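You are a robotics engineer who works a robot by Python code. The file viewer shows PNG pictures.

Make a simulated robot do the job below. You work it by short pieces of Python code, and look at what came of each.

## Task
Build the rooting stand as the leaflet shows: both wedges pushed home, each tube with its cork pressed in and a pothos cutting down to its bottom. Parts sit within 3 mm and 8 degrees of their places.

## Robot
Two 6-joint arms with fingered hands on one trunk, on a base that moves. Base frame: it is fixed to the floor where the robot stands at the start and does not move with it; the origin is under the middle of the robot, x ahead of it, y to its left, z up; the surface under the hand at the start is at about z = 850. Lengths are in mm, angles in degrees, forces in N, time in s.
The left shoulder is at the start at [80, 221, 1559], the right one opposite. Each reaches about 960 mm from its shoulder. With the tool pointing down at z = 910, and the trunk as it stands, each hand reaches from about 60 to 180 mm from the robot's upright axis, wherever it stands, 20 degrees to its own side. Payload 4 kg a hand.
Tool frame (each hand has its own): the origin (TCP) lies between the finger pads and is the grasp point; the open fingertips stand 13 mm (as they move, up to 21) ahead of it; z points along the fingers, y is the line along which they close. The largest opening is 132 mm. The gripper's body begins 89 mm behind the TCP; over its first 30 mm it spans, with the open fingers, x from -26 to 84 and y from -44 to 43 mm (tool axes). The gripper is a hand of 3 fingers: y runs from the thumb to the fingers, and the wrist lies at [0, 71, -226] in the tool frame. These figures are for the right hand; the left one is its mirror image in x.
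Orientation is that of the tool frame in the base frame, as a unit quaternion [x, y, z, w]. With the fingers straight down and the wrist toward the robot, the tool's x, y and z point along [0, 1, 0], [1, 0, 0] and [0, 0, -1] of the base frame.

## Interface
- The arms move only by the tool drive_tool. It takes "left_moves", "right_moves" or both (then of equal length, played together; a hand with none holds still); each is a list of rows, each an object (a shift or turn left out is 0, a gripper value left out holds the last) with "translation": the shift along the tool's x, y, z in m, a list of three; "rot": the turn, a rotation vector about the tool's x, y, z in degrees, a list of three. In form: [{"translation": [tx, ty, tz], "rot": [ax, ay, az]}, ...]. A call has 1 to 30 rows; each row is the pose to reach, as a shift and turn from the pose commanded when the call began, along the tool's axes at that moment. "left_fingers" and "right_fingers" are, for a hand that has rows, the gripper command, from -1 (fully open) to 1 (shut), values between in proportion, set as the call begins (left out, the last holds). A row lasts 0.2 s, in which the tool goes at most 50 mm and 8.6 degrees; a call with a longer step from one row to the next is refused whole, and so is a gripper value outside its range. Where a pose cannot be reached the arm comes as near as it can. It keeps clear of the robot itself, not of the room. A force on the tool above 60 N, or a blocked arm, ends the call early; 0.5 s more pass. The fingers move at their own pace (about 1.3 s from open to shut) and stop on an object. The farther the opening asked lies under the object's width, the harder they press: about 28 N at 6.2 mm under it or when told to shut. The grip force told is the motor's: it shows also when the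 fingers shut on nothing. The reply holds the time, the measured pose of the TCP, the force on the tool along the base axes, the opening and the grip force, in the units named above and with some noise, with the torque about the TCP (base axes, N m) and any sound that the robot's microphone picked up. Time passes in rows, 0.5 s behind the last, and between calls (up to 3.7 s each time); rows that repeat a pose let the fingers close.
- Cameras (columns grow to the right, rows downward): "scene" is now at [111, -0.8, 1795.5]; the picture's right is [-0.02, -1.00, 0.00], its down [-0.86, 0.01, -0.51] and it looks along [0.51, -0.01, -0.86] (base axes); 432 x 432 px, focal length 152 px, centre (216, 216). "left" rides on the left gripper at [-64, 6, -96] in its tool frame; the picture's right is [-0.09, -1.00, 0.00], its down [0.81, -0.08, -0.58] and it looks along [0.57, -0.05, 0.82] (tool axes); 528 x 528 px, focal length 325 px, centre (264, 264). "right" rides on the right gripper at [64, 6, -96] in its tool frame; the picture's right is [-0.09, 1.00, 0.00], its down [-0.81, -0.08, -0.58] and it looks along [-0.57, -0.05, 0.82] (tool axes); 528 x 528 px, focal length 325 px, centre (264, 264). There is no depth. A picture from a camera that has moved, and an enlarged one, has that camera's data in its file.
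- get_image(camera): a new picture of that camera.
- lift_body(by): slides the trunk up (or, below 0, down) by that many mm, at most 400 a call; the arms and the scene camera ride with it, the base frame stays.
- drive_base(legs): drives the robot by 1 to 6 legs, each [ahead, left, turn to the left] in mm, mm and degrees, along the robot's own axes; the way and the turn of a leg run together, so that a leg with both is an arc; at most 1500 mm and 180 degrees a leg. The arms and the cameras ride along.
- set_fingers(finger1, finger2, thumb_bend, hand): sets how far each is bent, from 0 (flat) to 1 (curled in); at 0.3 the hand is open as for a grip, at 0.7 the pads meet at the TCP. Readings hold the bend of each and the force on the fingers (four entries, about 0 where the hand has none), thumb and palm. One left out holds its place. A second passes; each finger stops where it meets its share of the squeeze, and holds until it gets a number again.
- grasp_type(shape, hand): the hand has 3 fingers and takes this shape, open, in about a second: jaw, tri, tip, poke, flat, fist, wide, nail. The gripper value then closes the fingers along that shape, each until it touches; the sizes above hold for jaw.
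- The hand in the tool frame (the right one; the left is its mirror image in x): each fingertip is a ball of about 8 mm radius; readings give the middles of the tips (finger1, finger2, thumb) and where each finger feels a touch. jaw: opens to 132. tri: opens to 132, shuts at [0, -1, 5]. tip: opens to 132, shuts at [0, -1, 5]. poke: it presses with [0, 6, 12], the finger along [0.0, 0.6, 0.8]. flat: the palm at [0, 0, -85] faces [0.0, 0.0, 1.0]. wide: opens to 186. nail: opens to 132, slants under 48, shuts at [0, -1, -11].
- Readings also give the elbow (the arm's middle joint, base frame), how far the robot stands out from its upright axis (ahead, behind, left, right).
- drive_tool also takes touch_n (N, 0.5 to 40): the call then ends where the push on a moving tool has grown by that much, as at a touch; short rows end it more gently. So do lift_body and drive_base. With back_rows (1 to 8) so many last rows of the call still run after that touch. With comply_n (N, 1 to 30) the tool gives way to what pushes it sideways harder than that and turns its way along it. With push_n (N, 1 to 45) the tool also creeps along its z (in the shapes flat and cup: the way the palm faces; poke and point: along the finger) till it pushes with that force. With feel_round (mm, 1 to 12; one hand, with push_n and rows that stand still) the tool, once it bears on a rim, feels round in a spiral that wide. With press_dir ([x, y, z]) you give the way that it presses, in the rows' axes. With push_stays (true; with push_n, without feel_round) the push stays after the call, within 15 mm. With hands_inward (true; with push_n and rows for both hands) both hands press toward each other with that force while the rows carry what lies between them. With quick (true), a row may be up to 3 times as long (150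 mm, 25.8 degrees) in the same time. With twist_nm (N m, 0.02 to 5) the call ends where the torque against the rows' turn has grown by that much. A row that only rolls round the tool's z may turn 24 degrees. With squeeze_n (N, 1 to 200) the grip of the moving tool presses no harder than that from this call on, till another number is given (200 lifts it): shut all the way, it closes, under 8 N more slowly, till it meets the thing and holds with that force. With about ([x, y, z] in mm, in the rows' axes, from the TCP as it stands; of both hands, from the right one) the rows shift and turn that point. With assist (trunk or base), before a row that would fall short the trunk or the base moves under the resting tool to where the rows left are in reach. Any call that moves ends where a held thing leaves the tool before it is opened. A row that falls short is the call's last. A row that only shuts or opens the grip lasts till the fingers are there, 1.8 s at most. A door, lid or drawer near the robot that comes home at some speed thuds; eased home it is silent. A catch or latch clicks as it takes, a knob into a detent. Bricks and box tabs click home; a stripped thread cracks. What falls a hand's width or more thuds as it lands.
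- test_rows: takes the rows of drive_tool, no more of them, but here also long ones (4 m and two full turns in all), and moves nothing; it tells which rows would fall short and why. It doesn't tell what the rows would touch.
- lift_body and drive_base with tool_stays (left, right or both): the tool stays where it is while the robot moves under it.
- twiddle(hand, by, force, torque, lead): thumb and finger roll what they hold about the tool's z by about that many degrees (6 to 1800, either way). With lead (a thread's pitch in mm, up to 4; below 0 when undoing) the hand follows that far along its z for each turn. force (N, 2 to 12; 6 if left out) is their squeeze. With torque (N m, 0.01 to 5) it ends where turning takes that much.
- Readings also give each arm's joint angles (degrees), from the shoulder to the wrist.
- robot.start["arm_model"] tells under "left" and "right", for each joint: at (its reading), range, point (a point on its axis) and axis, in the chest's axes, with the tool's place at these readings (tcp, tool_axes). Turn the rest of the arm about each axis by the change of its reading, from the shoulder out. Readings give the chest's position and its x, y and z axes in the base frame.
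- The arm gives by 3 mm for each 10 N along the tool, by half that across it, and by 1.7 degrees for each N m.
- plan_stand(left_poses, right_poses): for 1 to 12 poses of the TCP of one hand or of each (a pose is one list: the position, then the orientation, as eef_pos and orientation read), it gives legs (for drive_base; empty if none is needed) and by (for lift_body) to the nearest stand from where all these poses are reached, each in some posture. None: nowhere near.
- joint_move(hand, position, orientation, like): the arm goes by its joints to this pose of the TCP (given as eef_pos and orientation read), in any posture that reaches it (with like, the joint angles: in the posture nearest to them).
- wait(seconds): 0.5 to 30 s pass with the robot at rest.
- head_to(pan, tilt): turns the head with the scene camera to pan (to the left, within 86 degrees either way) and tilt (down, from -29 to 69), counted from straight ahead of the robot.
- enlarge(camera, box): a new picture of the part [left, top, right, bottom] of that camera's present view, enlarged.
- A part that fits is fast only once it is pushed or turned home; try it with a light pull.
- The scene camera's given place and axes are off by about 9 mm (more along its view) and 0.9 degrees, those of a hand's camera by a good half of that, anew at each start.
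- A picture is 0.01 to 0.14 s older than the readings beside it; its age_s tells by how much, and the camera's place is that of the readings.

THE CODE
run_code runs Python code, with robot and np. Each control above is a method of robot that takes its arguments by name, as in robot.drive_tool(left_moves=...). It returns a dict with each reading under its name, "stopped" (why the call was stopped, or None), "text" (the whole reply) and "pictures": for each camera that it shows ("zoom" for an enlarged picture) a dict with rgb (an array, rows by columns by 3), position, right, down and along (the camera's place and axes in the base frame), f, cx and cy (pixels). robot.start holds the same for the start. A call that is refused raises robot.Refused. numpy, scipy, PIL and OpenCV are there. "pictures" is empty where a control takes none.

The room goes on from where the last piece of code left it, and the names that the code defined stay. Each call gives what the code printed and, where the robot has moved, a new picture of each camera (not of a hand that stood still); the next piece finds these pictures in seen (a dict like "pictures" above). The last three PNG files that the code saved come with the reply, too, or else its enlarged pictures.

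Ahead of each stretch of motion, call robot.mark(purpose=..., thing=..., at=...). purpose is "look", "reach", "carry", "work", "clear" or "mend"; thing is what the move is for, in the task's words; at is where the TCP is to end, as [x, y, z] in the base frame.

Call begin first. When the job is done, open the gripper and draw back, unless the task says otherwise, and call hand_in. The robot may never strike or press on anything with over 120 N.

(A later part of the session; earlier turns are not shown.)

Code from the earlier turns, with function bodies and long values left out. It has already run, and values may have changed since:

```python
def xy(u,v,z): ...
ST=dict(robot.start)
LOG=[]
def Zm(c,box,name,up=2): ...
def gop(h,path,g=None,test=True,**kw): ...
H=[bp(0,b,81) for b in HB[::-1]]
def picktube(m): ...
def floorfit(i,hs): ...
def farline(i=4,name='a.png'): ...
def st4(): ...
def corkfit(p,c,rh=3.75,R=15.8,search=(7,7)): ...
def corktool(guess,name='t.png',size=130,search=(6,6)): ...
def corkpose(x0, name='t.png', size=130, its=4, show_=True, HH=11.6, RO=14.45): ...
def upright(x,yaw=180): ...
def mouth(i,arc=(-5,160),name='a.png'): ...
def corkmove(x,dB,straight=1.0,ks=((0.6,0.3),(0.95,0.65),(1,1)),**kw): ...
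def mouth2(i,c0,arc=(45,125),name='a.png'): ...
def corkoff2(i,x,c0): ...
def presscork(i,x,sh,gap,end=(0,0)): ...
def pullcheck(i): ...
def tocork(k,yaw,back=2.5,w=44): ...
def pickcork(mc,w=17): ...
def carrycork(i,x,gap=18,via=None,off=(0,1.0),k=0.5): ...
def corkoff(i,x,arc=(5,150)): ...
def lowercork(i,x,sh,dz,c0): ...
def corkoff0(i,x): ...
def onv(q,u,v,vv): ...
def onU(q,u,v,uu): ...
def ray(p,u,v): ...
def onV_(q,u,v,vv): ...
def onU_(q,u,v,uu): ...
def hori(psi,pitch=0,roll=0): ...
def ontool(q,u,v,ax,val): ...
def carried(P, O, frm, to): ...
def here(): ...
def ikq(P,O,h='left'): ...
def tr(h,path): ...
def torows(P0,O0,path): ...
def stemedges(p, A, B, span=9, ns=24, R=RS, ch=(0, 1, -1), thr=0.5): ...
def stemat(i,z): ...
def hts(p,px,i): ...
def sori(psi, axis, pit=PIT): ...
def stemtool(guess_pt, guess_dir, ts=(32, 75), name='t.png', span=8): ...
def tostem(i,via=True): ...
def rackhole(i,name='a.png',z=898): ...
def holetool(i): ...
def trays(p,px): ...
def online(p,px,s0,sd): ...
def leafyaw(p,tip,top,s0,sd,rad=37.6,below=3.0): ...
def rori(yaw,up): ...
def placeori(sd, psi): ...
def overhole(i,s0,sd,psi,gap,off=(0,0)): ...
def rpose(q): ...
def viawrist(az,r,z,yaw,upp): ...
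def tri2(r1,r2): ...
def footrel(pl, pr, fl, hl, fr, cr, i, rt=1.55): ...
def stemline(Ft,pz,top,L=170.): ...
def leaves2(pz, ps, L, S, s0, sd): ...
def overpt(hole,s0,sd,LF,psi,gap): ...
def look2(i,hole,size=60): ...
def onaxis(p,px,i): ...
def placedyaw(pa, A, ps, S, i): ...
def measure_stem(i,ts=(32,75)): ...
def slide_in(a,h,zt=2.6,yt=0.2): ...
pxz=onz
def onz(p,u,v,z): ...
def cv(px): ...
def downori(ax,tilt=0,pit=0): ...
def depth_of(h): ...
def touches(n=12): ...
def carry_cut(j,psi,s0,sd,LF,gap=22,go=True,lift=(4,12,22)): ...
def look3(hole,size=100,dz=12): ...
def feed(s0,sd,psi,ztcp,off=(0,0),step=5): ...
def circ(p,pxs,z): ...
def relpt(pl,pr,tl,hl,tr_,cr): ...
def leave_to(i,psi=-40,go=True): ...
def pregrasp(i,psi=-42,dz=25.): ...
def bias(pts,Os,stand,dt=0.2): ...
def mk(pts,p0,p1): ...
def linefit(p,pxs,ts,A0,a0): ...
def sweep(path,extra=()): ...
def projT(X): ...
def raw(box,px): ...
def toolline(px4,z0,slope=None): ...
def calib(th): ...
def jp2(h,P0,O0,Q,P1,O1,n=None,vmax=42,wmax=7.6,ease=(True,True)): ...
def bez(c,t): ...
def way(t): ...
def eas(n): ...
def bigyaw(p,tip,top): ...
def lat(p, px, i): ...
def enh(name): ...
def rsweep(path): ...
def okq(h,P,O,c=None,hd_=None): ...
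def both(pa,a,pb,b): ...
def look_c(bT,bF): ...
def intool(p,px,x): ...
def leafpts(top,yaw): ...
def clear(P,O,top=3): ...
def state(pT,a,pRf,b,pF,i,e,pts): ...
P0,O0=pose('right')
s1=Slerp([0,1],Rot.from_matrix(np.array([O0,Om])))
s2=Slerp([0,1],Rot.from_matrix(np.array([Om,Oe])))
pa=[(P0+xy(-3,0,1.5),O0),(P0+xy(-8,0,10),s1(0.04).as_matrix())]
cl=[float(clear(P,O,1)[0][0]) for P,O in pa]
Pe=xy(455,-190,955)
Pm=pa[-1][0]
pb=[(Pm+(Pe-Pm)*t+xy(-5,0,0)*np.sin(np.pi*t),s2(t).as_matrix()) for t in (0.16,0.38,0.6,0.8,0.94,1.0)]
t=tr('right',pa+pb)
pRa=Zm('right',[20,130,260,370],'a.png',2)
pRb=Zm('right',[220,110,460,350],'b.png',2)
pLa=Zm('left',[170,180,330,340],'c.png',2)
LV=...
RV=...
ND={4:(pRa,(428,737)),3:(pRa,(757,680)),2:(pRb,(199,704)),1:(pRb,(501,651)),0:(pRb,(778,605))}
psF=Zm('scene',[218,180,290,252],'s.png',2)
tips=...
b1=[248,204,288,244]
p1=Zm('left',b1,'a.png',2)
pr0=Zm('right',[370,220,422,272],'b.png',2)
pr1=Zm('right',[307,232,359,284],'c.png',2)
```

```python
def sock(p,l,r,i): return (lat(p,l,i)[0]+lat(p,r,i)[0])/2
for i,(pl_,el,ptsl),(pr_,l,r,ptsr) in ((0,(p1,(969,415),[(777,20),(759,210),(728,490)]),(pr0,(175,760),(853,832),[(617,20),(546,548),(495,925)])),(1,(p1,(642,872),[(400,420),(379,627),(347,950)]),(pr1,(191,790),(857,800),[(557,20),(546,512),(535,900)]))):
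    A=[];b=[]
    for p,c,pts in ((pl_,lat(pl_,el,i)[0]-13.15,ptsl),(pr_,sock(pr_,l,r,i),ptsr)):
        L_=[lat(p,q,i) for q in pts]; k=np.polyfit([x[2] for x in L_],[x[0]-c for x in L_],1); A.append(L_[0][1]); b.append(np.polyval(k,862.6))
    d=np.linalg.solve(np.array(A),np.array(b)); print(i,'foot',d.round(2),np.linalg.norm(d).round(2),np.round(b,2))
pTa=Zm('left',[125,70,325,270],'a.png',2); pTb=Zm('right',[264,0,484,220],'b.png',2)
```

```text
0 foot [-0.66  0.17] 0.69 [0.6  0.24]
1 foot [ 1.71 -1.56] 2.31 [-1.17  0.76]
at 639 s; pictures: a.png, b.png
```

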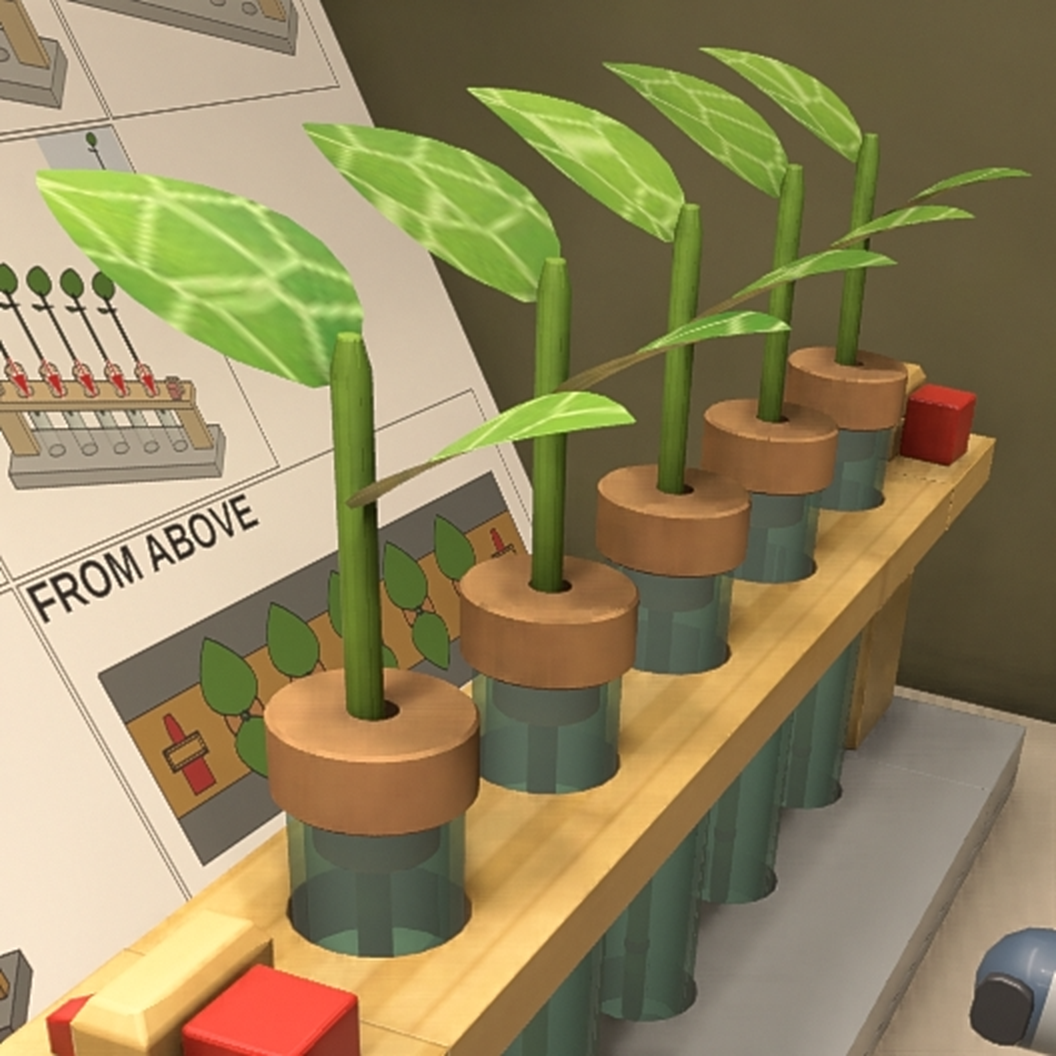

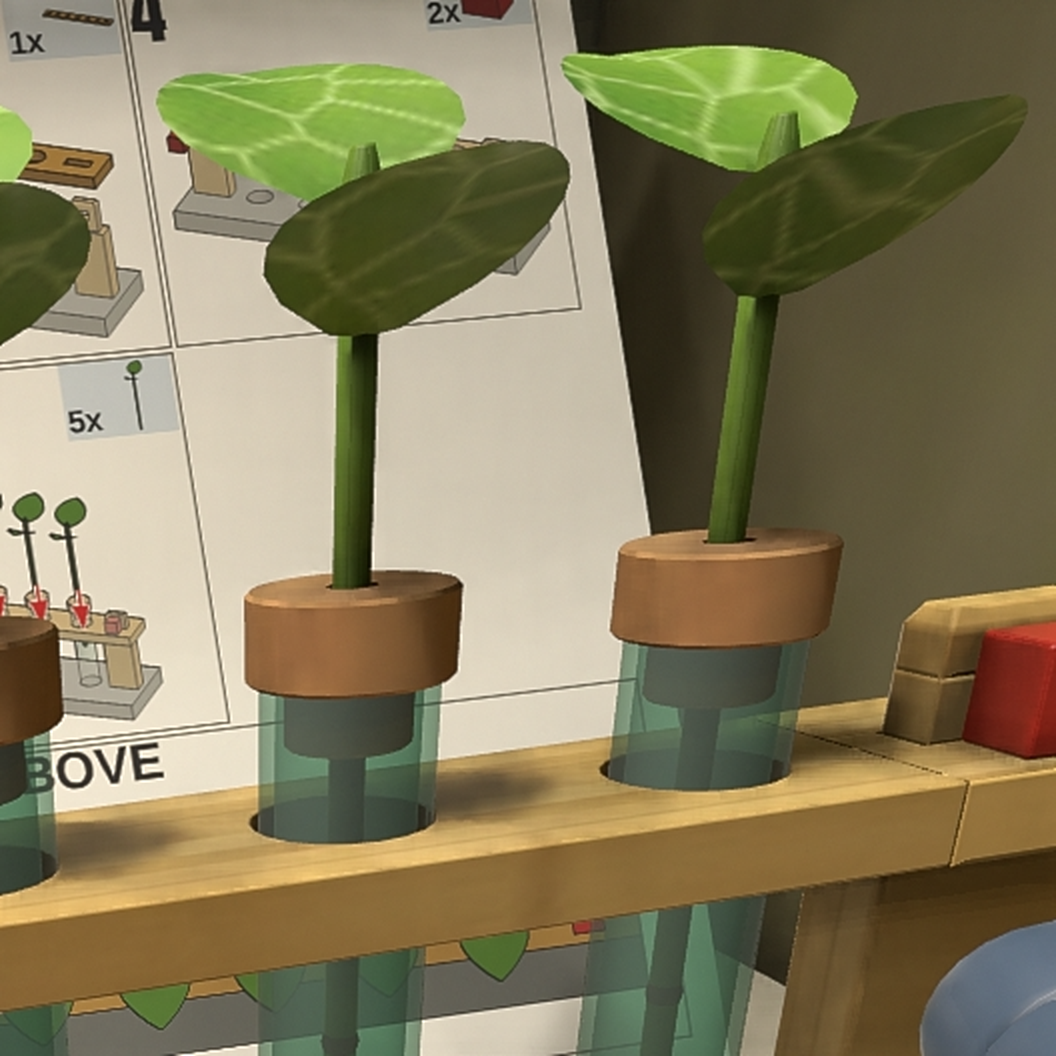

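```python
for i,a,b in ((0,(870,137),(785,115)),(1,(794,167),(365,146))):
    X,e=both(pTa,a,pTb,b); print(i,'top off',(X-np.array([H[i][0],H[i][1],1034])).round(1),round(e,2))
for i,a in ((2,(690,207)),(3,(556,261)),(4,(349,339))): print(i,'top sideways',round(lat(pTa,a,i)[0],1),'z',round(lat(pTa,a,i)[2],1))
p=Zm('scene',[85,100,315,330],'s.png',2)
print(ST['left_finger_gap'],ST['right_finger_gap'],[ (L['time'],L['heard']) for L in LOG if L.get('heard') and L['time']>556])
```

```text
0 top off [ 3.  -1.1  0.5] 0.72
1 top off [ 2.5 -0.6  0.6] 0.76
2 top sideways -2.6 z 1034.6
3 top sideways -2.1 z 1034.6
4 top sideways -3.5 z 1034.3
131.0 130.6 []
at 639 s; pictures: s.png
```

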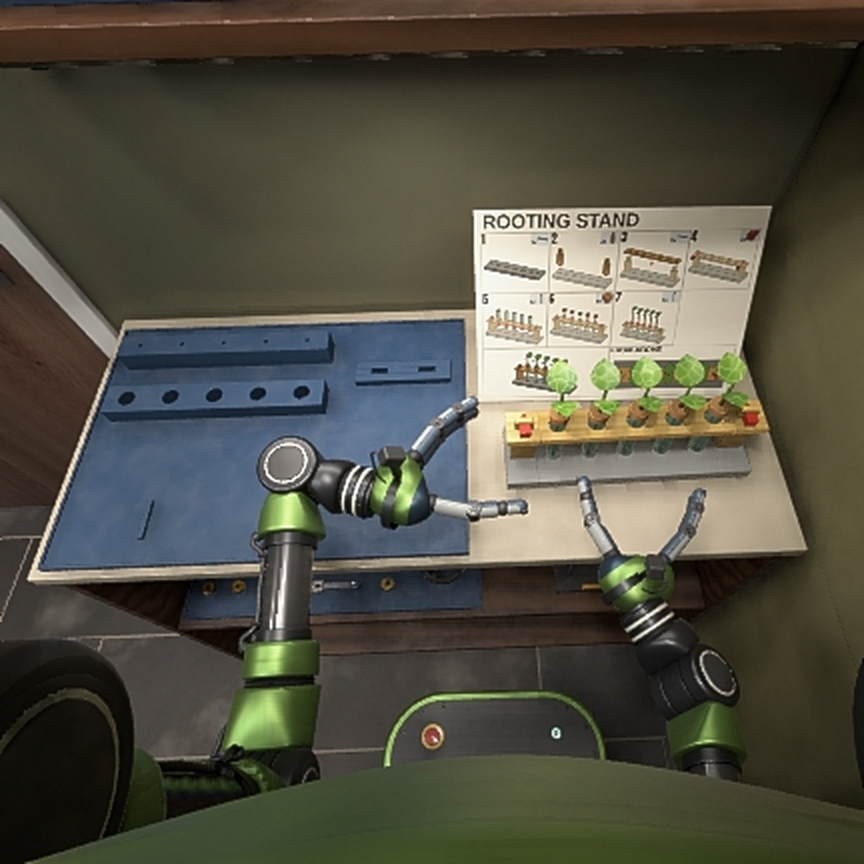

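```python
SK={4:(288,908),3:(450,684),2:(574,514),1:(674,377),0:(755,262)}
TP={4:(349,339),3:(556,261),2:(690,207),1:(794,167),0:(870,137)}
PH={4:(471,912),3:(620,760),2:(730,648),1:(817,562),0:(884,497)}
CK={4:((264,722),(480,724)),3:((460,590),(638,594)),2:((597,492),(750,496)),1:((703,420),(838,426)),0:((788,364),(908,370))}
for i in range(5):
    s=lat(pLa,SK[i],i)[0]-13.15
    print(i,'socket bias',round(s,2),'plate hole',round(lat(pTa,PH[i],i)[0]-13.15-s,2),'cork',round((lat(pTa,CK[i][0],i)[0]+lat(pTa,CK[i][1],i)[0])/2-s,2),'top',round(lat(pTa,TP[i],i)[0]-s,2))
```

```text
0 socket bias -0.08 plate hole -0.55 cork -0.63 top -2.51
1 socket bias -0.15 plate hole -0.49 cork -1.12 top -2.02
2 socket bias -0.43 plate hole -0.63 cork -1.08 top -2.2
3 socket bias -0.49 plate hole -0.54 cork -0.7 top -1.63
4 socket bias -0.76 plate hole -0.42 cork -0.88 top -2.7
at 639 s; pictures: none, as the robot has not moved
```

Request:
hand_in()

```text
Handed in.
```

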